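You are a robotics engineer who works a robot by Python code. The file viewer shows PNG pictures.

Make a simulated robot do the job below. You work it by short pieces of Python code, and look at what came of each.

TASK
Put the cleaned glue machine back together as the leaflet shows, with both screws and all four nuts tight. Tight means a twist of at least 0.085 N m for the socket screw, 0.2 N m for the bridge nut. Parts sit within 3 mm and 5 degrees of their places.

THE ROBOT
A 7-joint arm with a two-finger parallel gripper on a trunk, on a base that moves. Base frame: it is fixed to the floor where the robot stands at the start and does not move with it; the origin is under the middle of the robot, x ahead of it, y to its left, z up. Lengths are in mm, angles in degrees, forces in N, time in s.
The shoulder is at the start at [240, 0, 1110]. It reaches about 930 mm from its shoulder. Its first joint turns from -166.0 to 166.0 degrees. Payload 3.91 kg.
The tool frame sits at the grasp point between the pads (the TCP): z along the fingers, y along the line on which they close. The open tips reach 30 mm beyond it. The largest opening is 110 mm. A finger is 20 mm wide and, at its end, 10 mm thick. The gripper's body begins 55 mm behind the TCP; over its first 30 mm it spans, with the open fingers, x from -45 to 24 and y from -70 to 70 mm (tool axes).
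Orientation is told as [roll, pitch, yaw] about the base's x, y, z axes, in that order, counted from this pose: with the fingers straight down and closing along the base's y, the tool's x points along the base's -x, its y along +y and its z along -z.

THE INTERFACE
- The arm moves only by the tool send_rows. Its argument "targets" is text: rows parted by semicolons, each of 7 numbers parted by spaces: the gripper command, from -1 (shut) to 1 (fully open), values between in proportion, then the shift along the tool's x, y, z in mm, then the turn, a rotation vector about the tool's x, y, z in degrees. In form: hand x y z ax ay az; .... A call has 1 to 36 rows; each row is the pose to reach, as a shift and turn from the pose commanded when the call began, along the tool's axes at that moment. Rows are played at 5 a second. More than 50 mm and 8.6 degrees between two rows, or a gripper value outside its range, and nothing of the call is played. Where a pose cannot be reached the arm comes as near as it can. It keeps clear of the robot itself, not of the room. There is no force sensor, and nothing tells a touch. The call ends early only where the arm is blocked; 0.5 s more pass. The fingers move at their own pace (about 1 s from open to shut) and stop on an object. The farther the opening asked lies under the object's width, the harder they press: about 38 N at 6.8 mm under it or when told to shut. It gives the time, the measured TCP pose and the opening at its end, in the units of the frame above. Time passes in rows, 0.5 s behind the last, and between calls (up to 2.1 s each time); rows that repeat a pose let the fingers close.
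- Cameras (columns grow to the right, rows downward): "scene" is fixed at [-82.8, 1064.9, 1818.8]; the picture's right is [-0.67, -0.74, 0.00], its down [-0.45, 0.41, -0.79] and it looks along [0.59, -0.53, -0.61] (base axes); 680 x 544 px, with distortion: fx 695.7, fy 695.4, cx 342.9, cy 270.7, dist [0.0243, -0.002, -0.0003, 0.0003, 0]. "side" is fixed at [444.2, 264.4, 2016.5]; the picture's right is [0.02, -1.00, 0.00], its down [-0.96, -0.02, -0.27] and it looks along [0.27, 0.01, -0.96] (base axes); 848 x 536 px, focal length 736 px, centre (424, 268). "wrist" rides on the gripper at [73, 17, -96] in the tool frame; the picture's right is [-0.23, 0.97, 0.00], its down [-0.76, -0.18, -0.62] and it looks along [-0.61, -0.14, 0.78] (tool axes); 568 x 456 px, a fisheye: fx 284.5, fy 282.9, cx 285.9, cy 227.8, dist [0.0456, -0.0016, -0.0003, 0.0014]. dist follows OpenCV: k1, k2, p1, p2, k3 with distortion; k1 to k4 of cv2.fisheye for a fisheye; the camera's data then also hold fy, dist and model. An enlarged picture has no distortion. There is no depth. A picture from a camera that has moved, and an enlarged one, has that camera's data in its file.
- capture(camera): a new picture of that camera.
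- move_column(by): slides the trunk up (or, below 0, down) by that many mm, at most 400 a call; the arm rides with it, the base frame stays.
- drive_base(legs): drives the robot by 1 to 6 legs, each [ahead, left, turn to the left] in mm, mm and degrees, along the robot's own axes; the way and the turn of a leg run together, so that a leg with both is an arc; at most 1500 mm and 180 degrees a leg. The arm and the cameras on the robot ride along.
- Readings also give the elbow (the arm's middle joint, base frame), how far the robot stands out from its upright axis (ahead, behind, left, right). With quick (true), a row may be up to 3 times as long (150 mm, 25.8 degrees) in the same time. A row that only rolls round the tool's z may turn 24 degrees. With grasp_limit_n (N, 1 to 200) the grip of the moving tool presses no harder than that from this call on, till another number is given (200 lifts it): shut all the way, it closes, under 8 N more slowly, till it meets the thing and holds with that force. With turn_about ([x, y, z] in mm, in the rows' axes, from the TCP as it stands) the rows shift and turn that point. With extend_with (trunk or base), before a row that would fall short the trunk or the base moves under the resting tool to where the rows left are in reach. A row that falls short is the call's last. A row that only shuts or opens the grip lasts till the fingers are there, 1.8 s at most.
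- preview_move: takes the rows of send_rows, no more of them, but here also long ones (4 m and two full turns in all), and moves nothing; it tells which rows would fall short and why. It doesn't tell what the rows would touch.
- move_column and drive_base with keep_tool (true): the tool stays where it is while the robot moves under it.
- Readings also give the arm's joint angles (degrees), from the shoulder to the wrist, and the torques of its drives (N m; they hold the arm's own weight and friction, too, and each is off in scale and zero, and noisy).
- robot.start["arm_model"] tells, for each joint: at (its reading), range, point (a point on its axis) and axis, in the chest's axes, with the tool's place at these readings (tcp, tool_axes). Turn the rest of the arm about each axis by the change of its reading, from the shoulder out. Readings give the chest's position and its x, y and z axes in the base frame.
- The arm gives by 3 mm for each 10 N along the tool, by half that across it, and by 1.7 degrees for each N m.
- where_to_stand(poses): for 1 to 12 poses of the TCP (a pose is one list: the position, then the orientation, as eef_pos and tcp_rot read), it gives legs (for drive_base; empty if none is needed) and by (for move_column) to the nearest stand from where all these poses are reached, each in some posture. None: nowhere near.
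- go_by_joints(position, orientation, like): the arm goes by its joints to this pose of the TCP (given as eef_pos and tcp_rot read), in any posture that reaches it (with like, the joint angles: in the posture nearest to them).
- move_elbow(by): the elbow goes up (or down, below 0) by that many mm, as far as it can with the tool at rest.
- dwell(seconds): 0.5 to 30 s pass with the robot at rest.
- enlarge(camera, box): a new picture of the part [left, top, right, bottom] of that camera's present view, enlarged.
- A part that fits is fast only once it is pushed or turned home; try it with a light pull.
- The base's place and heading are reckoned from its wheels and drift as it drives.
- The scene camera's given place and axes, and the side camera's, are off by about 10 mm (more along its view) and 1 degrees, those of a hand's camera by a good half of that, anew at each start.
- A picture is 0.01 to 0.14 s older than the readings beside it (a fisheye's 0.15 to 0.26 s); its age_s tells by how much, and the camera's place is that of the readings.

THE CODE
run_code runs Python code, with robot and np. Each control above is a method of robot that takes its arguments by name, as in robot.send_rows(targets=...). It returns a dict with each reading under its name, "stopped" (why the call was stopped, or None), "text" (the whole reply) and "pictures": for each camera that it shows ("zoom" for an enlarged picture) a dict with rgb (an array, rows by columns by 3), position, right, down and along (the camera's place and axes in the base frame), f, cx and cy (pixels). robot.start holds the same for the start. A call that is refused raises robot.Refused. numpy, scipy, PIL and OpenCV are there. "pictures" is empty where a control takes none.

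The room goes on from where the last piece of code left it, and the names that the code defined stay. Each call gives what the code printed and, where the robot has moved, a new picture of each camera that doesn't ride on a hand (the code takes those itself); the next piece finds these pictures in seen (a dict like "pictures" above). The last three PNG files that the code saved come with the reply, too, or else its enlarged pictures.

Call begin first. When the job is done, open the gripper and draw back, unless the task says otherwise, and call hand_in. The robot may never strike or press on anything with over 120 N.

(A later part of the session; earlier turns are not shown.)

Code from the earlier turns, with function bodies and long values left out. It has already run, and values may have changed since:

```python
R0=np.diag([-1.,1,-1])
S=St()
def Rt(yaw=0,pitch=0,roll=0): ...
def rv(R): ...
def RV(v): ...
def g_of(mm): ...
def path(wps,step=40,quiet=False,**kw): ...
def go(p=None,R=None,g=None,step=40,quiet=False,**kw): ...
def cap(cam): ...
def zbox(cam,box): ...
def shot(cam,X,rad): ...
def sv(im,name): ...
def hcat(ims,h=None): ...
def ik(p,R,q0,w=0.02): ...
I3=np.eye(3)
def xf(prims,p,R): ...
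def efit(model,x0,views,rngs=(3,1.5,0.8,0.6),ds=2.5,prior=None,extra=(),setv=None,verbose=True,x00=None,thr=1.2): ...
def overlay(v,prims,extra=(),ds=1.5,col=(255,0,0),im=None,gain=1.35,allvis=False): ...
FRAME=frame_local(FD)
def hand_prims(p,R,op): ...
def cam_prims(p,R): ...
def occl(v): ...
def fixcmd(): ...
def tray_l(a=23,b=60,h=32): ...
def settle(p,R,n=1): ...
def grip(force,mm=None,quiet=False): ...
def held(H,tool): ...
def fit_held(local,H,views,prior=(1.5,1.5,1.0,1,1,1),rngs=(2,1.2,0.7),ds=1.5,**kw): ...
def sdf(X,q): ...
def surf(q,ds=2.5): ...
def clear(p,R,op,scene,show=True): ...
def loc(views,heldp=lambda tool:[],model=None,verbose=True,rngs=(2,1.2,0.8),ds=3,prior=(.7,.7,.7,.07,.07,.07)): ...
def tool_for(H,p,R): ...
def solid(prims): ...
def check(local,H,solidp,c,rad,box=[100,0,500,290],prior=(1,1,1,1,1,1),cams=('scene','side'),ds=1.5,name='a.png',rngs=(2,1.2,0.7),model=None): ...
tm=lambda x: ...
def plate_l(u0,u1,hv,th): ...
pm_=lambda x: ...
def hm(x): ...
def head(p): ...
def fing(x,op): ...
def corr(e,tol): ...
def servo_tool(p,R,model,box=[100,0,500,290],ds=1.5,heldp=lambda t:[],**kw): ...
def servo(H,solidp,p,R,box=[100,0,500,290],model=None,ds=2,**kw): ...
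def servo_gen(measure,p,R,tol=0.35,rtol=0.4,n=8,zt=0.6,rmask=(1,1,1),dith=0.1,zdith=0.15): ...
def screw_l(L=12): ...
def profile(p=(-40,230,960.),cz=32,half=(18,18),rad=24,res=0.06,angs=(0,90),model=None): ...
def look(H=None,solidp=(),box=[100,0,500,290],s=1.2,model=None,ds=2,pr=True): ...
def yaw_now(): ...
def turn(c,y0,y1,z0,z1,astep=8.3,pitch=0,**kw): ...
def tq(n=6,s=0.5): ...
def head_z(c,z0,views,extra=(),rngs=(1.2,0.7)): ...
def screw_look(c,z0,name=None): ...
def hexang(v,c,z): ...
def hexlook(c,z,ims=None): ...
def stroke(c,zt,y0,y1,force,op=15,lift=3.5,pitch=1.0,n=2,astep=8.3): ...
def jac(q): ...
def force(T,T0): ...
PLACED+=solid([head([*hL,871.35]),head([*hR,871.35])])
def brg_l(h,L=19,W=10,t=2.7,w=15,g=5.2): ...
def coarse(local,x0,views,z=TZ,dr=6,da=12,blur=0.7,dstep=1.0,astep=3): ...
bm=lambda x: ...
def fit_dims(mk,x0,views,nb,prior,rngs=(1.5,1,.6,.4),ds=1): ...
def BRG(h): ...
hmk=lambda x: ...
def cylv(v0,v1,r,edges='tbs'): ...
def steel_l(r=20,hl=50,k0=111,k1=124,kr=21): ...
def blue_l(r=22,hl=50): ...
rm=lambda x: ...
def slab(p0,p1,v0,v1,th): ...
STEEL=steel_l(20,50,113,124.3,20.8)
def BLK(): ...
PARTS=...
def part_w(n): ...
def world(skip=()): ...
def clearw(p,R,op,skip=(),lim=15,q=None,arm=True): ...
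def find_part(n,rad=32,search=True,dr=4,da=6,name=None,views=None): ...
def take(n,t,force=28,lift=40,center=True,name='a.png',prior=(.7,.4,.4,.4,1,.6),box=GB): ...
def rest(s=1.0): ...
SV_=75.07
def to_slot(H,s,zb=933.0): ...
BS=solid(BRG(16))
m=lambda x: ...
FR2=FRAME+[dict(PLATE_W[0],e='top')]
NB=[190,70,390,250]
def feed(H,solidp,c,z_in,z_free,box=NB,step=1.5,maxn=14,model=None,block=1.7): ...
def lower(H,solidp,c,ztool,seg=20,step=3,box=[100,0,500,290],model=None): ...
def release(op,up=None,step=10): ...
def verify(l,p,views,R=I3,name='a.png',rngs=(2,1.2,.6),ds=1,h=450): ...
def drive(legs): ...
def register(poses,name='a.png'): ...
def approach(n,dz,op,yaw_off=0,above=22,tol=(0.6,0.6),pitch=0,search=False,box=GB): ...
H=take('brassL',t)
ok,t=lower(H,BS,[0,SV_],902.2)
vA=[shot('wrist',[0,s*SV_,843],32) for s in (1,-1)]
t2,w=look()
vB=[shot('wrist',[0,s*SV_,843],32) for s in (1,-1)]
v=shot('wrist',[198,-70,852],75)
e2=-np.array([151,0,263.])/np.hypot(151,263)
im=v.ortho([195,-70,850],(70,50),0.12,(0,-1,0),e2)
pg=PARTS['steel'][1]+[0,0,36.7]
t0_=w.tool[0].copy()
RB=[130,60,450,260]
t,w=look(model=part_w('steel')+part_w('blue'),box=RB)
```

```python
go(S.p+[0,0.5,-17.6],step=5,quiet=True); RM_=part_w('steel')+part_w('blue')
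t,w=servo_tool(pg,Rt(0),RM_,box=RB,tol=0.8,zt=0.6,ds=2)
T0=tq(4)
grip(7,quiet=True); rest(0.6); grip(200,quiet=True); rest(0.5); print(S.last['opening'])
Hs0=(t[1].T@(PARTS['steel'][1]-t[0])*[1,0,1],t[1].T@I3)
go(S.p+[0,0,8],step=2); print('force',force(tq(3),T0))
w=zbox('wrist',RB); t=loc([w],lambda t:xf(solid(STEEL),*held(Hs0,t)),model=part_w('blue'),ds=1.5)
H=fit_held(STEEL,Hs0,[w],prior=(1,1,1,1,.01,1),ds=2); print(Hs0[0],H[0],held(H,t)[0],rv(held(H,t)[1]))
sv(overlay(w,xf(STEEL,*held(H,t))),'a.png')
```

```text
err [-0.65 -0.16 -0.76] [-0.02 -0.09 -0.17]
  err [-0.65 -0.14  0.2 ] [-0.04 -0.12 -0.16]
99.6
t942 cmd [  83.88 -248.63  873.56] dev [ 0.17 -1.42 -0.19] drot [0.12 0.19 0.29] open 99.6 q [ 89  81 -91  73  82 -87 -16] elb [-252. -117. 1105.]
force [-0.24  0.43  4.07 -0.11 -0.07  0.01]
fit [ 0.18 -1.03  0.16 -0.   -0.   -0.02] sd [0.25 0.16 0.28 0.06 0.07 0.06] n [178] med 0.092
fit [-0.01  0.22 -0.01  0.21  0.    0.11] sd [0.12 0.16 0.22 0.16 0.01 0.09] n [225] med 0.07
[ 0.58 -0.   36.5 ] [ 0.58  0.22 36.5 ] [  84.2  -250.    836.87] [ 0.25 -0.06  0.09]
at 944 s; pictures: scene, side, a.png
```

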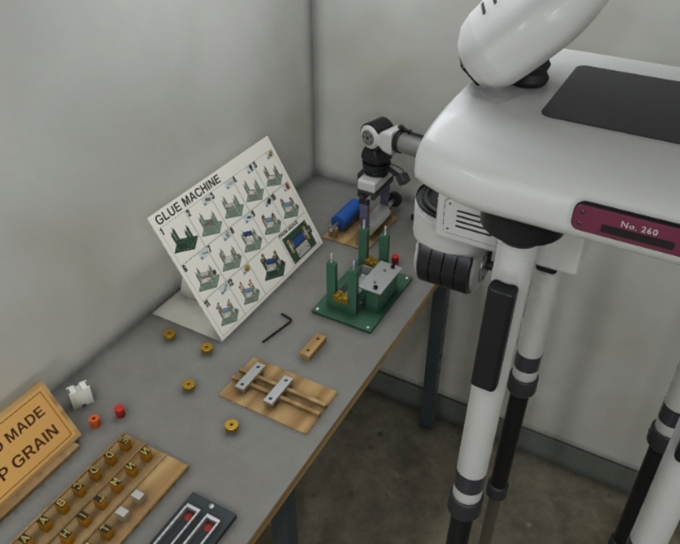

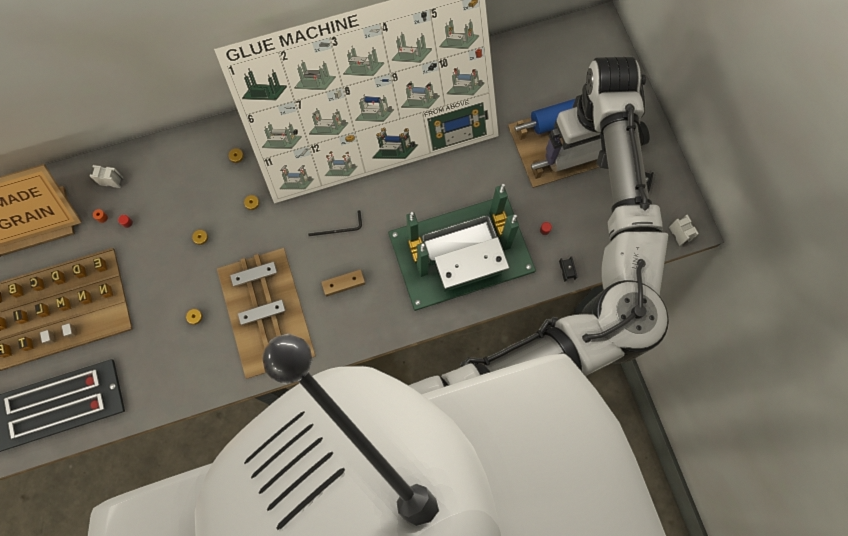

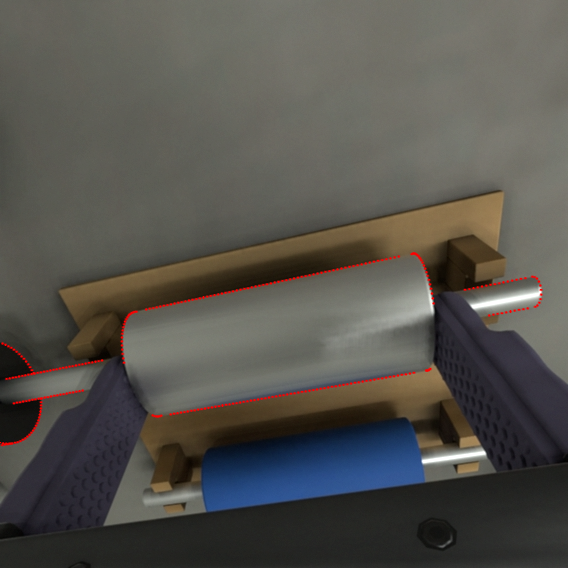

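```python
SS=solid(STEEL); ZR1=850.9
pt,Rp=tool_for(H,[0,0,ZR1],I3); clearw(pt,Rp,107,['steel'],lim=10)
path([(S.p+[0,0,25],None,None,8),([S.p[0],S.p[1],1025],None,None,25),([pt[0],pt[1],1025],Rp,None,25),([pt[0],pt[1],1000],None,None,15)])
t,w=look(H,SS); 
e=np.array([0,0])-held(H,t)[0][:2]
go(S.p+[*e*0.7,-(t[0][2]-pt[2]-14)],step=10)
t,w=servo(H,SS,[0,0,ZR1+8],I3,tol=0.6,rtol=0.5,zt=1.5,rmask=(1,0,1))
H2,t,vs=check(STEEL,H,SS,[0,0,865],120,prior=(1,1,1,1,.01,1),cams=('scene',),ds=2,model=FR2)
```

```text
clear {'tipA/frame': 5.6, 'tipA/brassR': 6.2, 'fingA/frame': 3.4, 'carA/frame': 3.9, 'tipB/frame': 5.8, 'tipB/brassL': 5.8, 'fingB/frame': 3.5, 'carB/frame': 3.6} [104  79 -96 127  78 -92  24]
t949 cmd [   0.66   -0.12 1000.  ] dev [-0.8  -0.82 -1.63] drot [ 0.17 -0.12 -0.03] open 99.6 q [103  89 -83 128  94 -96  25] elb [-339. -122. 1165.]
tool [  0.97  -0.97 999.16] dev [ 0.32 -0.85 -0.84] drot [ 0.22 -0.19  0.06] part [  0.44  -0.71 962.65] op 99.6
t953 cmd [  0.35   0.38 902.24] dev [ 2.08 -0.62 -1.07] drot [ 0.17 -0.12 -0.03] open 99.6 q [103  83 -96 128  80 -90  24] elb [-340. -118. 1115.]
  err [-2.12  0.59 -5.96] [-0.22  0.   -0.04]
  err [ 0.41 -0.22  0.32] [ 0.37 -0.   -0.06]
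fit [ 0.57 -0.41 -0.8   0.04 -0.03  0.  ] sd [0.05 0.08 0.12 0.05 0.05 0.04] n [459] med 0.137
fit [ 0.01 -0.05  0.04  0.07  0.    0.  ] sd [0.13 0.19 0.22 0.13 0.01 0.07] n [160, 128] med 0.162
tool [  0.26   0.34 895.1 ] dev [ 2.02 -0.77 -1.18] part [ -0.42   0.17 858.64] [-0.31  0.04  0.07]
at 956 s; pictures: scene, side, a.png
```

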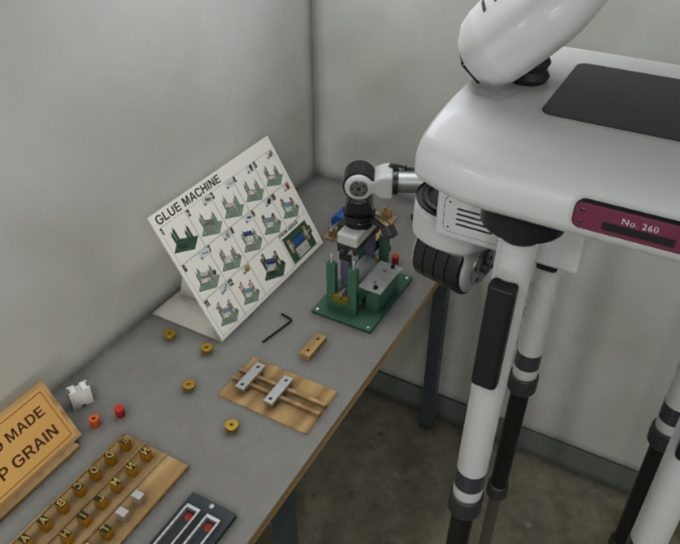

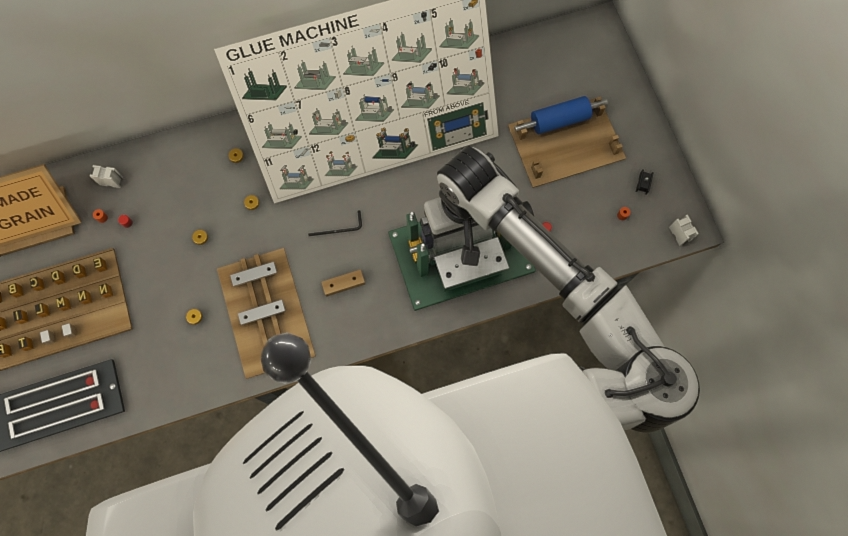

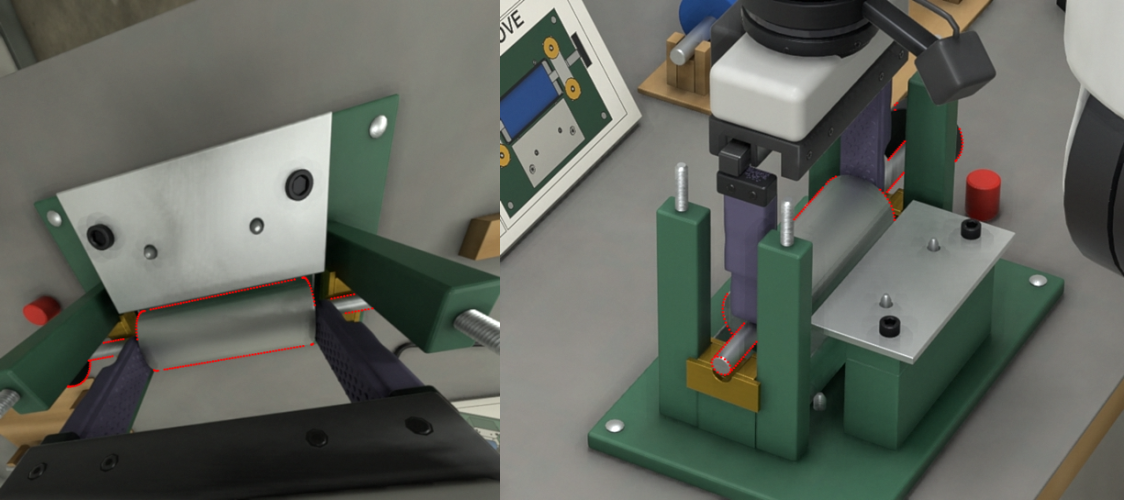

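```python
T0=tq(3)
go(S.p+[0.4,-0.1,-5],step=1.5,quiet=True); t,w=look(H,SS); print(force(tq(2),T0)[:3])
go(S.p+[0,0,-(held(H,t)[0][2]-ZR1)-0.8],step=1,quiet=True); t,w=look(H,SS); print(force(tq(2),T0)[:3])
H2,t,vs=check(STEEL,H,SS,[0,0,860],120,prior=(1,1,1,1,.01,1),cams=('scene',),ds=2,model=FR2)
```

```text
tool [ -0.04  -0.15 890.71] dev [ 1.32 -1.17 -0.57] drot [-0.12  0.01  0.08] part [ -0.71  -0.25 854.21] op 99.6
[-0.33  0.28 -0.23]
tool [  0.23   0.04 888.05] dev [ 1.6  -0.97  0.87] drot [ 0.22 -0.01  0.16] part [ -0.42   0.16 851.55] op 99.6
[-0.1   0.72 -2.94]
fit [ 1.22 -0.73  0.36  0.02 -0.06  0.  ] sd [0.06 0.08 0.1  0.05 0.04 0.04] n [455] med 0.116
fit [ 0.02 -0.01  0.03  0.06  0.   -0.02] sd [0.13 0.17 0.19 0.12 0.01 0.07] n [128, 128] med 0.082
tool [  0.25   0.12 888.03] dev [ 1.61 -0.9   0.85] part [ -0.39   0.22 851.55] [ 0.06 -0.    0.08]
at 964 s; pictures: scene, side, a.png
```

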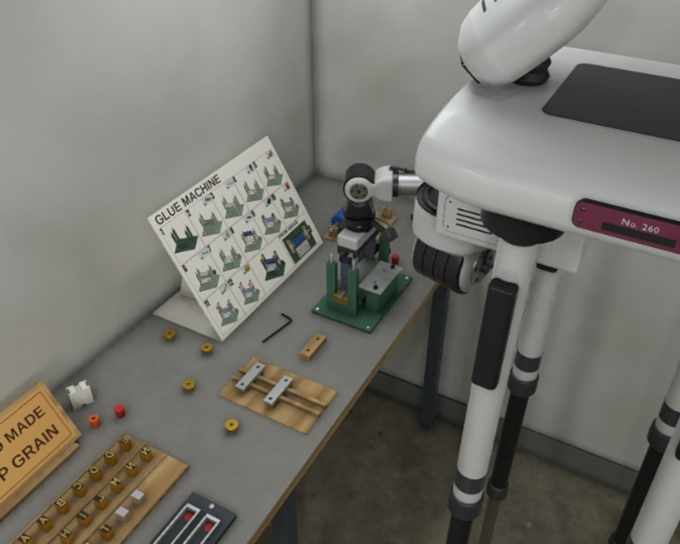

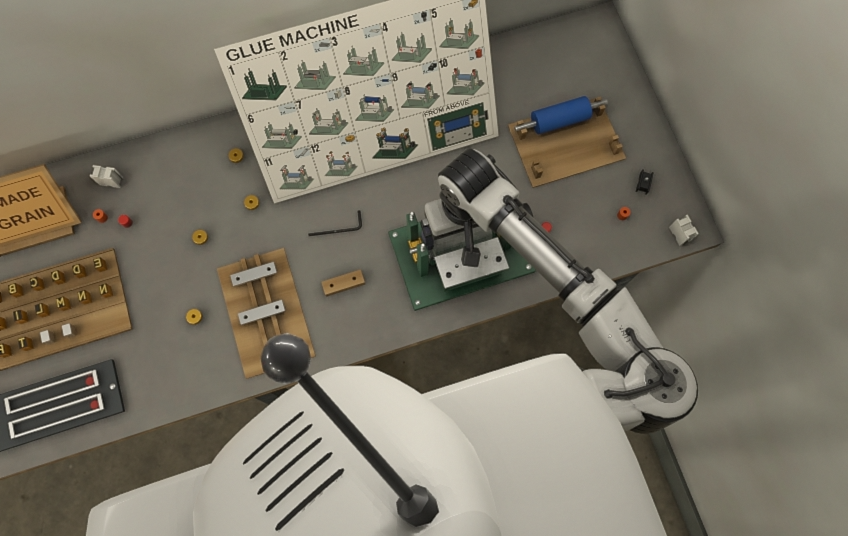

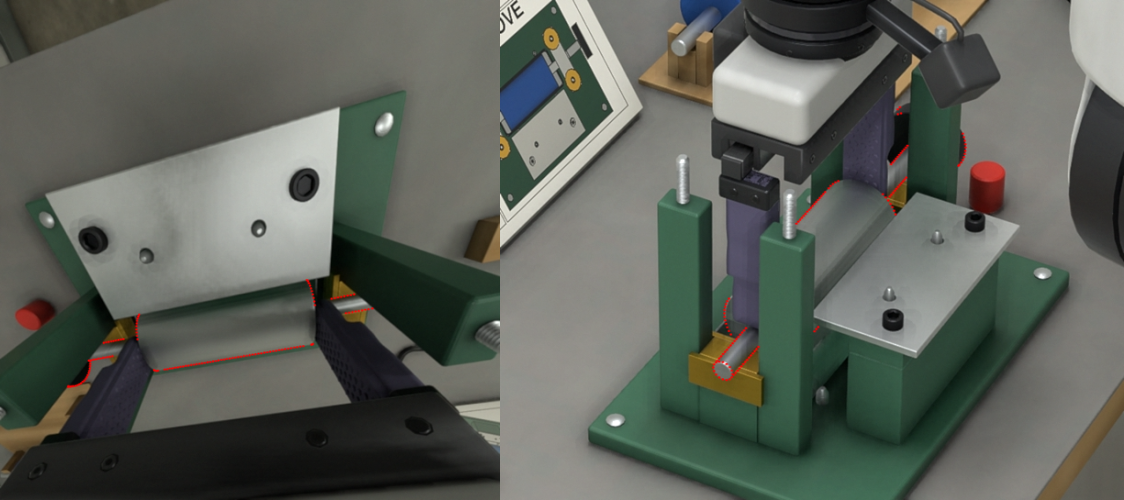

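```python
release(106,1010)
go([10,0,1010],Rt(0),g_of(60),quiet=True); t,w=look()
vs=[shot('wrist',[0,-15,851],120),shot('scene',[0,-15,851],120)]
for q in vs: q.tool=t
m=lambda x:xf(STEEL,np.array([0,0,851.4])+x[:3],RV([x[3],0,x[4]])); x=efit(m,np.zeros(5),vs,rngs=(1.5,1,.6),ds=2,extra=FRAME+PLACED)
PARTS['steel'][1]=np.array([0,0,851.4])+x[:3]; PARTS['steel'][2]=x[4]
for n in ('brassL','brassR'): PARTS[n][1][2]=835.4
sv(hcat([overlay(q,m(x),extra=FRAME+PLACED) for q in vs],450),'a.png')
l,p,y=PARTS['whiteR']
for roll in (0,-6,-10):
    Rg=Rt(y,0,roll); clearw(p+[0,0,29]-Rg[:,2]*30,Rg,34,['whiteR'],lim=30)
```

```text
tool [  11.72   -2.18 1010.56] dev [ 1.72 -2.18  0.56] drot [ 0.09 -0.    0.13] op 60.6
fit [-0.22  0.28 -0.23  0.32  0.05] sd [0.07 0.11 0.15 0.1  0.05] n [307, 210] med 0.14
clear {'tipA/table': 28.5, 'tipB/table': 28.5, 'body/wallR': 6.8, 'wrist/wallR': 25.0, 'fore/wallR': 5.1, 'wristj/wallR': 0.1} [105  81 -94  64  84 -83 -46]
clear {'tipB/table': 25.6, 'body/wallR': 15.9, 'fore/wallR': 29.5, 'wristj/wallR': 24.5} [108  82 -97  72  80 -77 -41]
clear {'tipB/table': 23.6, 'body/wallR': 22.3} [110  83 -98  76  77 -74 -37]
at 970 s; pictures: scene, side, a.png
```

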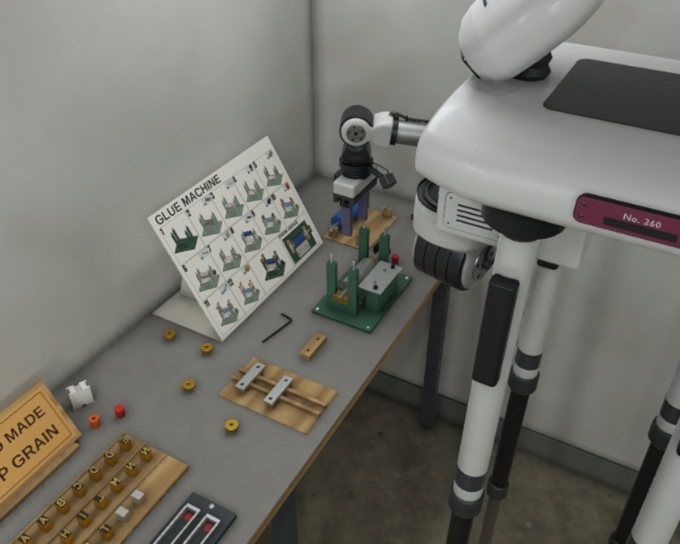

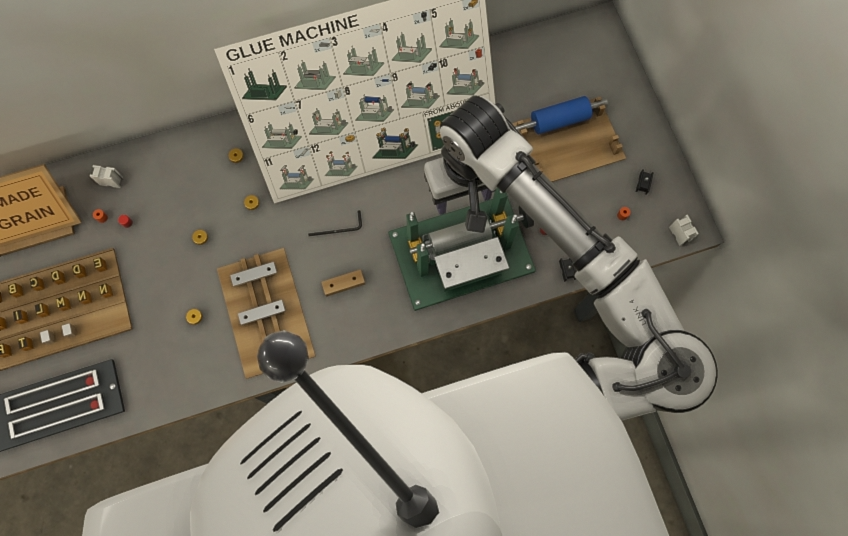

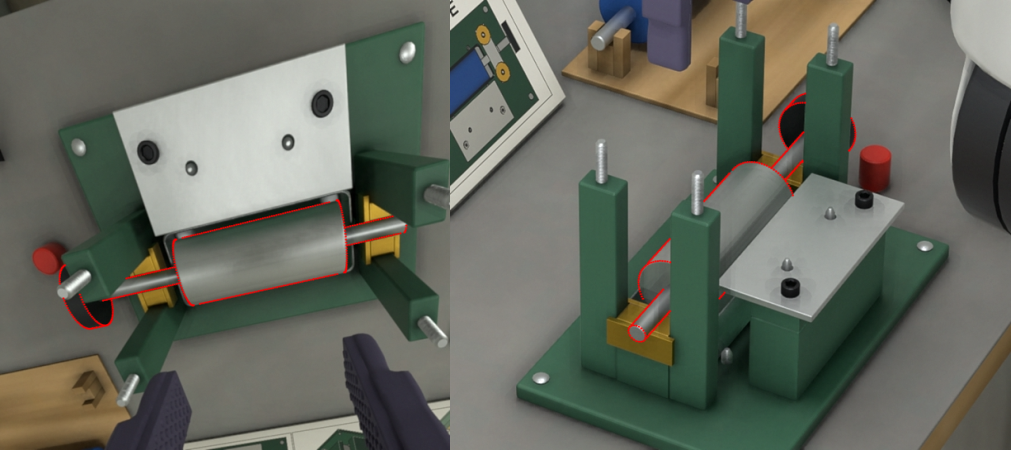

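```python
l,p,y=PARTS['whiteR']; Rg=Rt(y,0,-6); pg=p+[0,0,28]-Rg[:,2]*30+[0,-0.7,0]
path([([0,-150,1010],Rt(0,0,-6),g_of(34)),([-90,-330,960],Rg),(pg+[0,0,30],None,None,15)]); rest(1.2)
find_part('whiteR',rad=40,search=False,name='b.png')
l,p,y=PARTS['whiteR']; Rg=Rt(y,0,-6); pg=p+[0,0,28]-Rg[:,2]*30+[0,-0.7,0]; go(pg,Rg,step=8,quiet=True)
WB=[205,80,375,240]
t,w=servo_tool(pg,Rg,part_w('whiteR'),box=WB,ds=1,tol=0.8,zt=0.8)
sv(hcat([overlay(w,part_w('whiteR')),cap('wrist')],456),'a.png')
```

```text
t974 cmd [-101.72 -372.58  886.14] dev [ 2.52  0.22 -0.27] drot [ 0.12 -0.19  0.02] open 34.3 q [108  81 -91  72  78 -83 -42] elb [-371. -113. 1114.]
fit [-102.1  -373.67    5.54] sd [0.08 0.06 0.23] n [468] med 0.086
  err [-1.45  0.54  1.19] [-0.1   0.25 -0.26]
  err [-0.47 -0.06 -0.78] [ 0.23 -0.33  0.2 ]
at 980 s; pictures: scene, side, b.png, a.png
```

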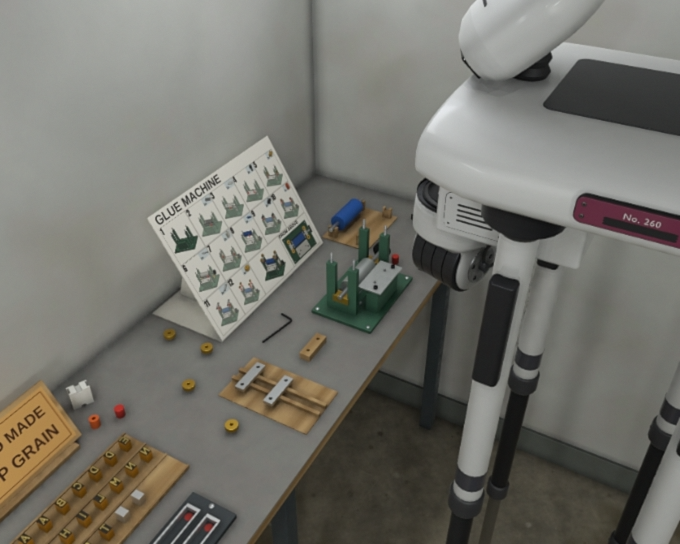

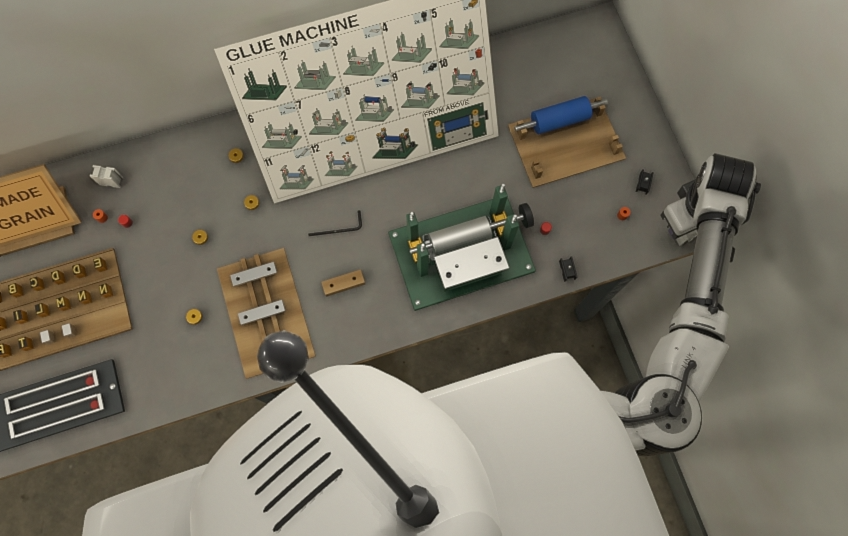

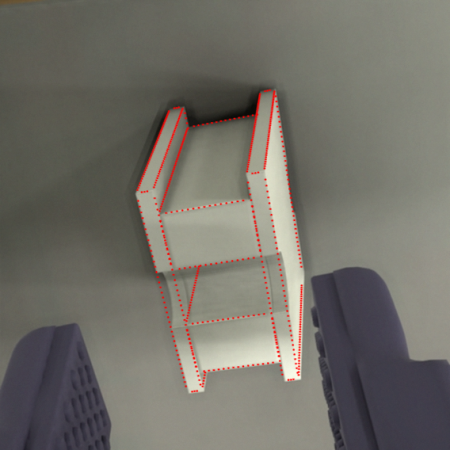

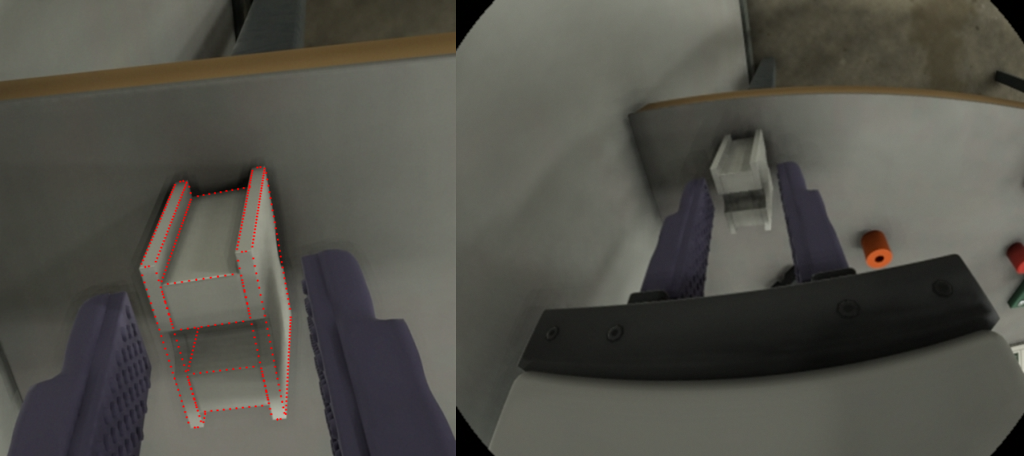

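```python
def take_al(n,t,Hp,HR,force=25,away=(0,0,0),box=WB,prior=(1.5,.5,1.5,1,2.5,1)):
    grip(7,quiet=True); rest(0.6); go(S.p+[0,0,4],step=2,quiet=True); grip(force,quiet=True); rest(0.5); print('opening',S.last['opening'])
    go(S.p+np.array(away)+[0,0,50],step=15,quiet=True); rest(1.2)
    l=PARTS[n][0]; w=zbox('wrist',box); w.pose(); H=fit_held(l,(np.array(Hp,float),HR),[w],prior=prior,rngs=(2,1.5,1,.5),ds=0.8)
    print('H',H[0],'rot in hand',rv(H[1]@HR.T)); sv(overlay(w,xf(l,*held(H,w.tool)),ds=1,gain=1.4),'a.png'); return H
Hp=t[1].T@(PARTS['whiteR'][1]-t[0]); print(Hp)
H=take_al('whiteR',t,[Hp[0],0,58.0],R0.copy(),away=(15,50,0))
```

```text
[ 0.04  3.89 58.54]
opening 20.2
fit [-0.07 -0.03 -0.23 -0.22 -0.1  -0.02] sd [0.18 0.11 0.35 0.16 0.25 0.21] n [535] med 0.069
H [ 0.11 -0.03 58.23] rot in hand [ 0.22 -0.1   0.02]
at 987 s; pictures: scene, side, a.png
```

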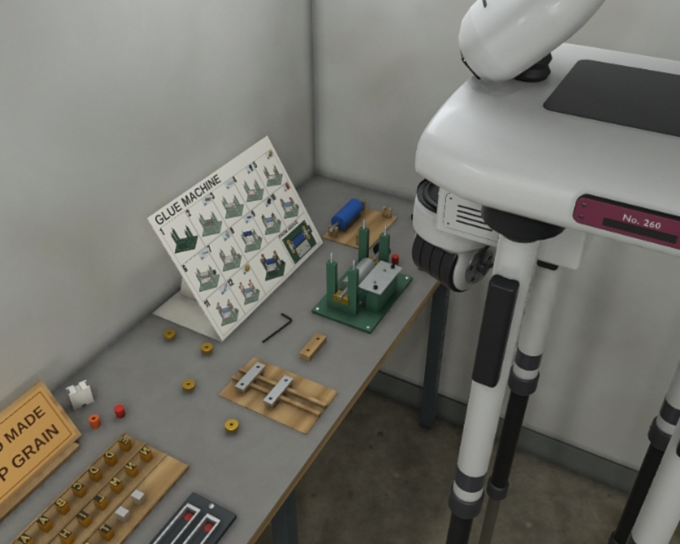

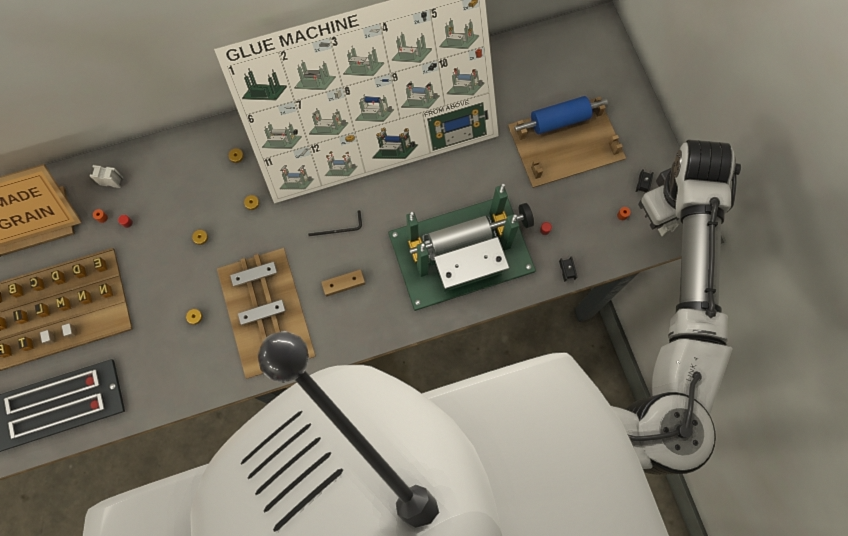

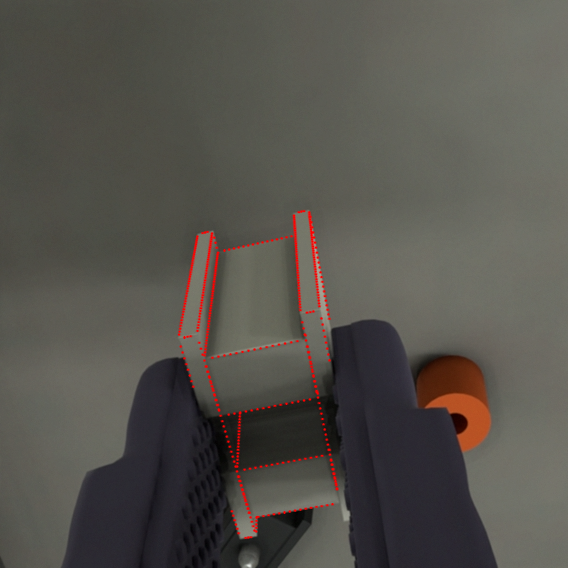

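```python
def placed(n):
    global PLACED
    PLACED=PLACED+solid(part_w(n)); PARTS.pop(n)
for n in ('brassL','brassR','steel'): placed(n)
WS=solid(BRG(42))
pt,Rp=to_slot(H,-1)
t,w=servo(H,WS,[0,-SV_,932],I3,box=NB,tol=0.35,rtol=0.4,zt=1.0,ds=1.2)
ok,t=feed(H,WS,[0,-SV_],925,929.8)
vs=[zbox('wrist',WB),shot('scene',[0,-SV_,940],50)]
for q in vs: q.tool=t
sv(hcat([overlay(q,xf(BRG(42),*held(H,t)),extra=FRAME,ds=1.5) for q in vs],500),'a.png')
```

```text
t990 cmd [  0.21 -75.26 999.23] dev [ 1.42 -1.31 -0.36] drot [-0.32 -0.   -0.1 ] open 20.2 q [106  90 -84 118  92 -95  12] elb [-354. -116. 1172.]
  err [ -1.81   1.6  -10.8 ] [0.19 0.08 0.02]
  err [-0.79 -0.77  0.3 ] [-0.28 -0.1  -0.05]
  err [ 0.03 -0.09 -0.86] [0.15 0.1  0.01]
  part [ -1.01  -0.53 930.27] lag -1.11 rot [-0.19 -0.16 -0.02]
  part [ -0.03  -0.05 928.83] lag -0.49 rot [-0.21 -0.15  0.01]
  part [ -0.47   0.01 927.07] lag -0.75 rot [-0.18 -0.3   0.01]
  part [ -0.41   0.03 925.98] lag -0.34 rot [-0.19 -0.15  0.01]
  part [ -0.47   0.26 924.11] lag -0.71 rot [-0.23 -0.32  0.  ]
at 1004 s; pictures: scene, side, a.png
```

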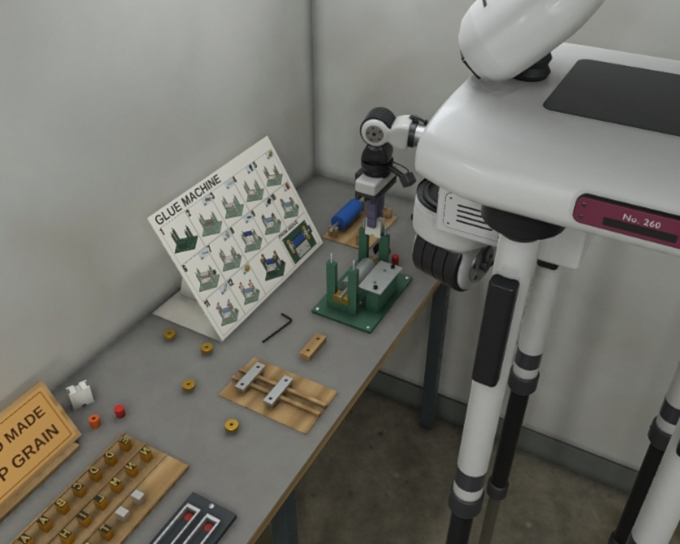

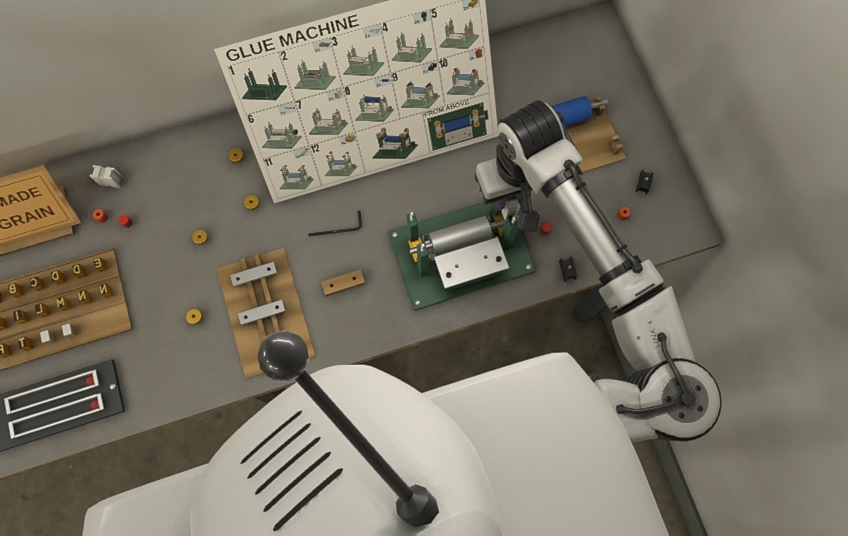

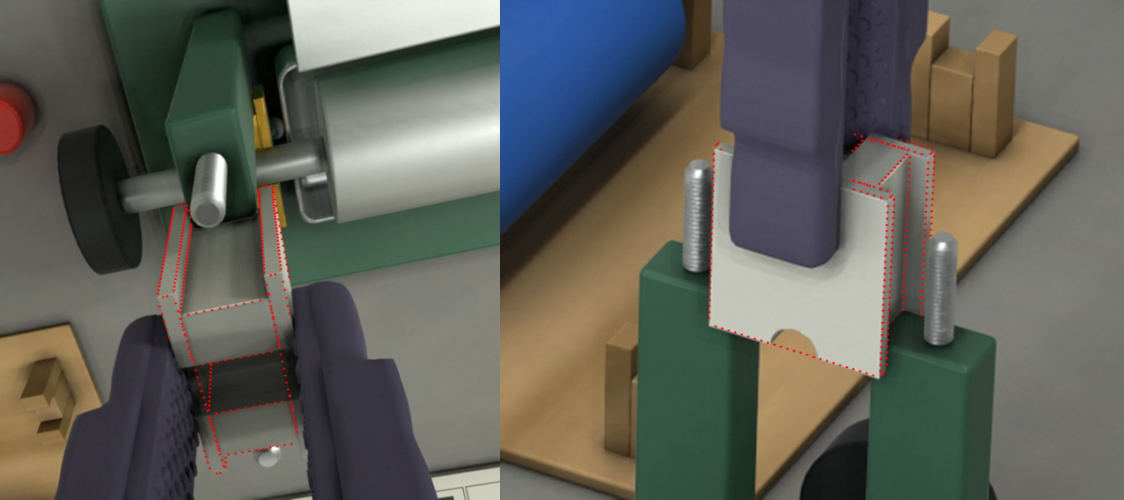

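```python
ok,t=lower(H,WS,[0,-SV_],851.4+H[0][2]+0.3)
if ok:
    go(S.p+[0,0,-(held(H,t)[0][2]-851.4)-0.5],step=1,quiet=True); t,w=look(H,WS)
    release(28,1005)
    go([10,-10,1010],Rt(0),quiet=True); t,w=look()
    vs=[shot('wrist',[0,-SV_,875],42),shot('scene',[0,-SV_,875],42)]
    for q in vs: q.tool=t
    x=verify(BRG(42),[0,-SV_,851.4],vs)
    PARTS['whiteR'][1]=np.array([0,-SV_,851.4])+x[:3]*[1,1,0]; PARTS['whiteR'][2]=0; placed('whiteR')
l,p,y=PARTS['whiteL']
for yo,pitch,roll in ((0,0,0),(0,0,6),(0,0,-6),(0,-8,-6),(0,-8,6)):
    Rg=Rt(y+yo,pitch,roll); print(yo,pitch,roll,-Rg[:,2]); clearw(p+[0,0,28]-Rg[:,2]*30,Rg,34,['whiteL'],lim=30,q=ik(p+[0,0,60],Rg,np.array([10,90,-100,70,90,-80,0.]))[0])
```

```text
tool [  0.29 -75.35 962.06] dev [ 2.33 -0.92  0.58] drot [-0.23 -0.02  0.07] part [  0.18 -75.39 903.83] op 20.2
tool [  0.26 -75.32 941.14] dev [ 2.39 -1.05 -0.33] drot [-0.16 -0.15  0.08] part [  0.28 -75.28 882.91] op 20.2
tool [  0.13 -74.94 921.36] dev [ 2.41 -0.78 -0.12] drot [-0.26 -0.21  0.09] part [  0.22 -75.02 863.13] op 20.2
tool [  0.1  -75.19 909.94] dev [ 2.49 -1.   -0.11] drot [-0.22 -0.12  0.11] part [  0.09 -75.22 851.71] op 20.2
tool [  0.11 -75.19 909.83] dev [ 2.5  -1.    0.58] drot [-0.22 -0.12  0.11] part [  0.1  -75.22 851.59] op 20.2
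tool [  12.19  -10.73 1007.27] dev [ 2.19 -0.73 -2.73] drot [-0.04 -0.03  0.07] op 27.8
fit [ 0.05  0.21 -0.1   0.39 -0.1   0.16] sd [0.17 0.14 0.14 0.2  0.25 0.23] n [343, 297] med 0.114
0 0 0 [-0. -0.  1.]
clear {'tipA/table': 27.5, 'tipB/table': 27.5, 'body/wallB': 6.0, 'body/sign': 21.0, 'sidebox/wallB': 21.2, 'sidebox/sign': 2.8, 'wrist/wallB': 27.0, 'fore/wallB': 7.0, 'wristj/wallB': 2.0} [ -3  85 -99  49  92 -80 -11]
0 0 6 [ 0.09 -0.05  0.99]
clear {'tipA/table': 24.6, 'fingA/wallB': 26.4, 'carA/wallB': 23.4, 'tipB/table': 29.2, 'body/wallB': -6.4, 'body/sign': 22.0, 'sidebox/wallB': 9.6, 'sidebox/sign': 7.2, 'wrist/wallB': 1.6, 'fore/wallB': -12.1, 'wristj/wallB': -17.1} [ -5  84 -96  43  96 -83 -16]
0 0 -6 [-0.09  0.05  0.99]
clear {'tipA/table': 29.2, 'tipB/table': 24.6, 'fingB/sign': 29.1, 'carB/sign': 29.0, 'body/wallB': 14.1, 'body/sign': 20.1, 'sidebox/wallB': 29.5, 'sidebox/sign': 0.3, 'fore/wallB': 26.1, 'wristj/wallB': 21.1} [  -2   87 -102   55   88  -78   -5]
0 -8 -6 [-0.16 -0.08  0.98]
clear {'tipA/table': 27.7, 'tipB/table': 23.1, 'body/wallB': 19.9, 'sidebox/sign': 13.6} [   4   86 -101   64   85  -71   -1]
0 -8 6 [ 0.03 -0.17  0.98]
clear {'tipA/table': 23.1, 'carA/wallB': 29.2, 'tipB/table': 27.7, 'body/wallB': 1.9, 'sidebox/wallB': 17.5, 'sidebox/sign': 18.9, 'wrist/wallB': 18.7, 'fore/wallB': 0.8, 'wristj/wallB': -4.2} [  2  83 -95  54  95 -75 -13]
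at 1022 s; pictures: scene, side, a.png
```

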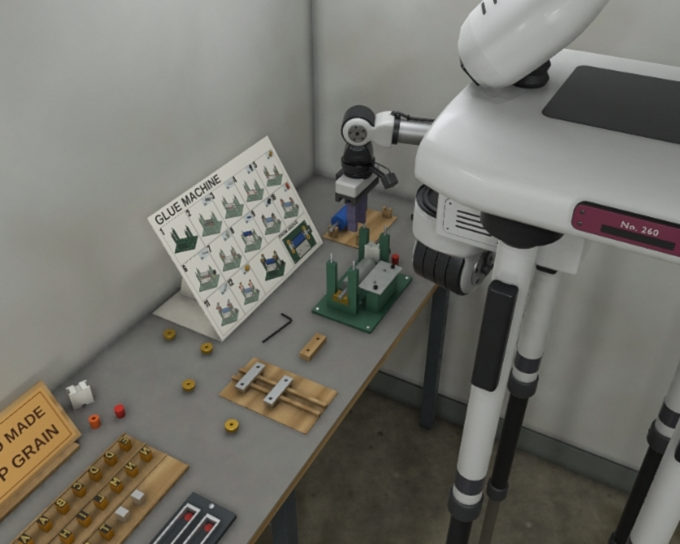

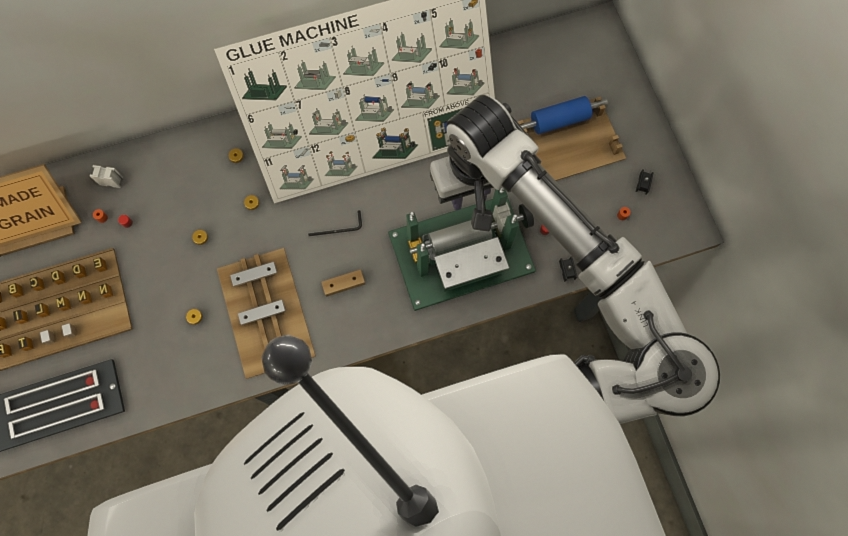

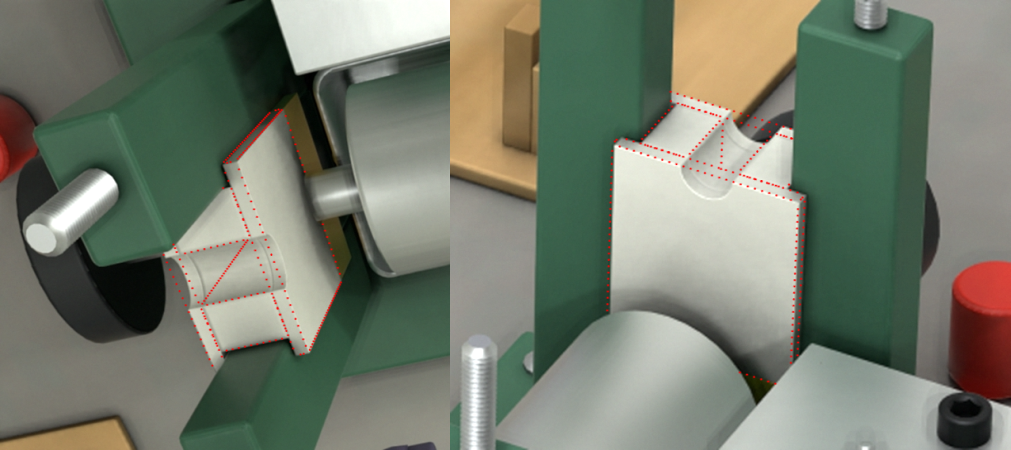

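```python
l,p,y=PARTS['whiteL']; Rg=Rt(y,-8,-6); pg=p+[0,0,28]-Rg[:,2]*30
path([([60,200,1030],None,g_of(34)),([130,420,1020],Rt(30)),([250,500,960],Rg)]); rest(1.2)
find_part('whiteL',rad=40,name='b.png')
l,p,y=PARTS['whiteL']; Rg=Rt(y,-8,-6); pg=p+[0,0,28]-Rg[:,2]*30-Rg[:,1]*0.7
for dz in (60,30,0): clearw(pg+[0,0,dz],Rg,34,['whiteL'],lim=22)
sv(cap('wrist'),'a.png')
```

```text
t1027 cmd [250. 500. 960.] dev [ 0.97  2.01 -2.63] drot [-0.04 -0.09  0.21] open 34.4 q [ 18  92 -92  88  85 -80   8] elb [  59.  159. 1174.]
fit [306.46 551.27  63.65] sd [0.07 0.07 0.15] n [559] med 0.119
clear {'body/wallB': 21.7} [  6  88 -94  68  83 -77  -1]
clear {'body/wallB': 21.7} [  5  85 -95  67  82 -75  -1]
clear {'body/wallB': 21.7, 'sidebox/sign': 13.6} [  5  83 -97  65  81 -73  -1]
at 1028 s; pictures: scene, side, b.png, a.png
```

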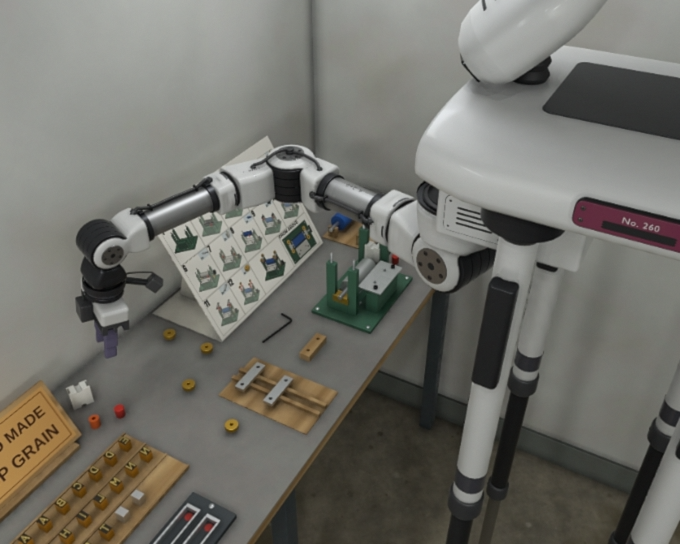

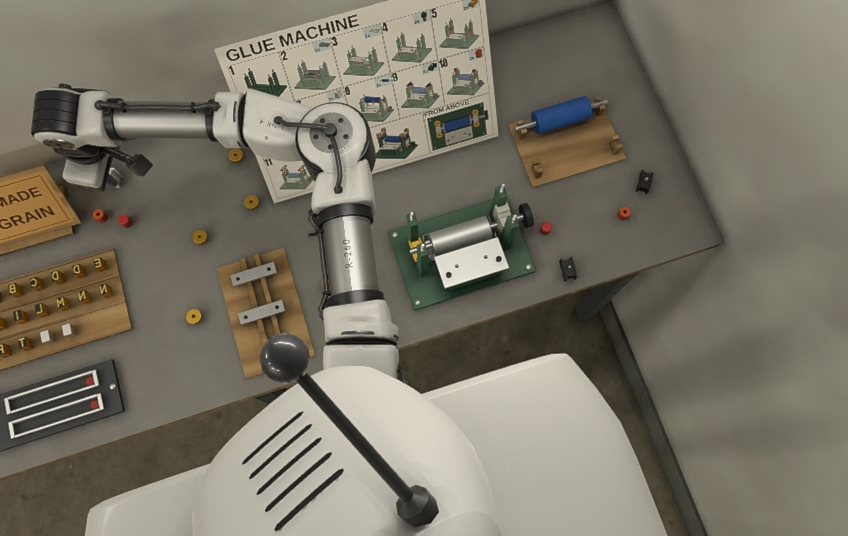

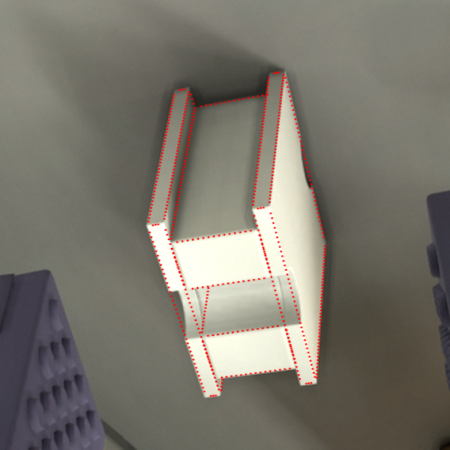

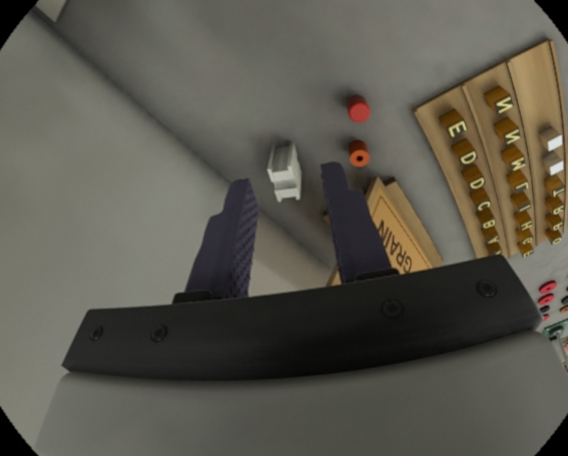

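```python
path([(pg+[0,0,50],Rg,None,25),(pg+[0,0,20],None,None,10),(pg,None,None,6)])
t,w=servo_tool(pg,Rg,part_w('whiteL'),box=WB,ds=1,tol=0.8,zt=0.8)
sv(shot('scene',pg+[0,0,30],110),'b.png')
HR=Rt(0,-8).T; Hp=t[1].T@(PARTS['whiteL'][1]-t[0]); print(Hp)
H=take_al('whiteL',t,[Hp[0],0,Hp[2]-0.3],HR,away=(-25,-25,0))
```

```text
t1031 cmd [302.42 548.62 855.92] dev [ 1.26  0.55 -1.25] drot [-0.    0.   -0.03] open 34.4 q [  5  82 -96  65  80 -73  -1] elb [  66.  240. 1112.]
  err [-1.42 -1.66  1.49] [-0.08 -0.    0.04]
  err [-0.11  0.15  0.47] [-0.01 -0.01  0.02]
[ 3.75  3.71 57.11]
opening 20.0
fit [-0.53  0.18  0.46  0.04  0.03  0.03] sd [0.26 0.1  0.3  0.15 0.3  0.2 ] n [557] med 0.071
H [ 4.21  0.18 56.28] rot in hand [-0.04  0.03 -0.03]
at 1042 s; pictures: scene, side, b.png, a.png
```

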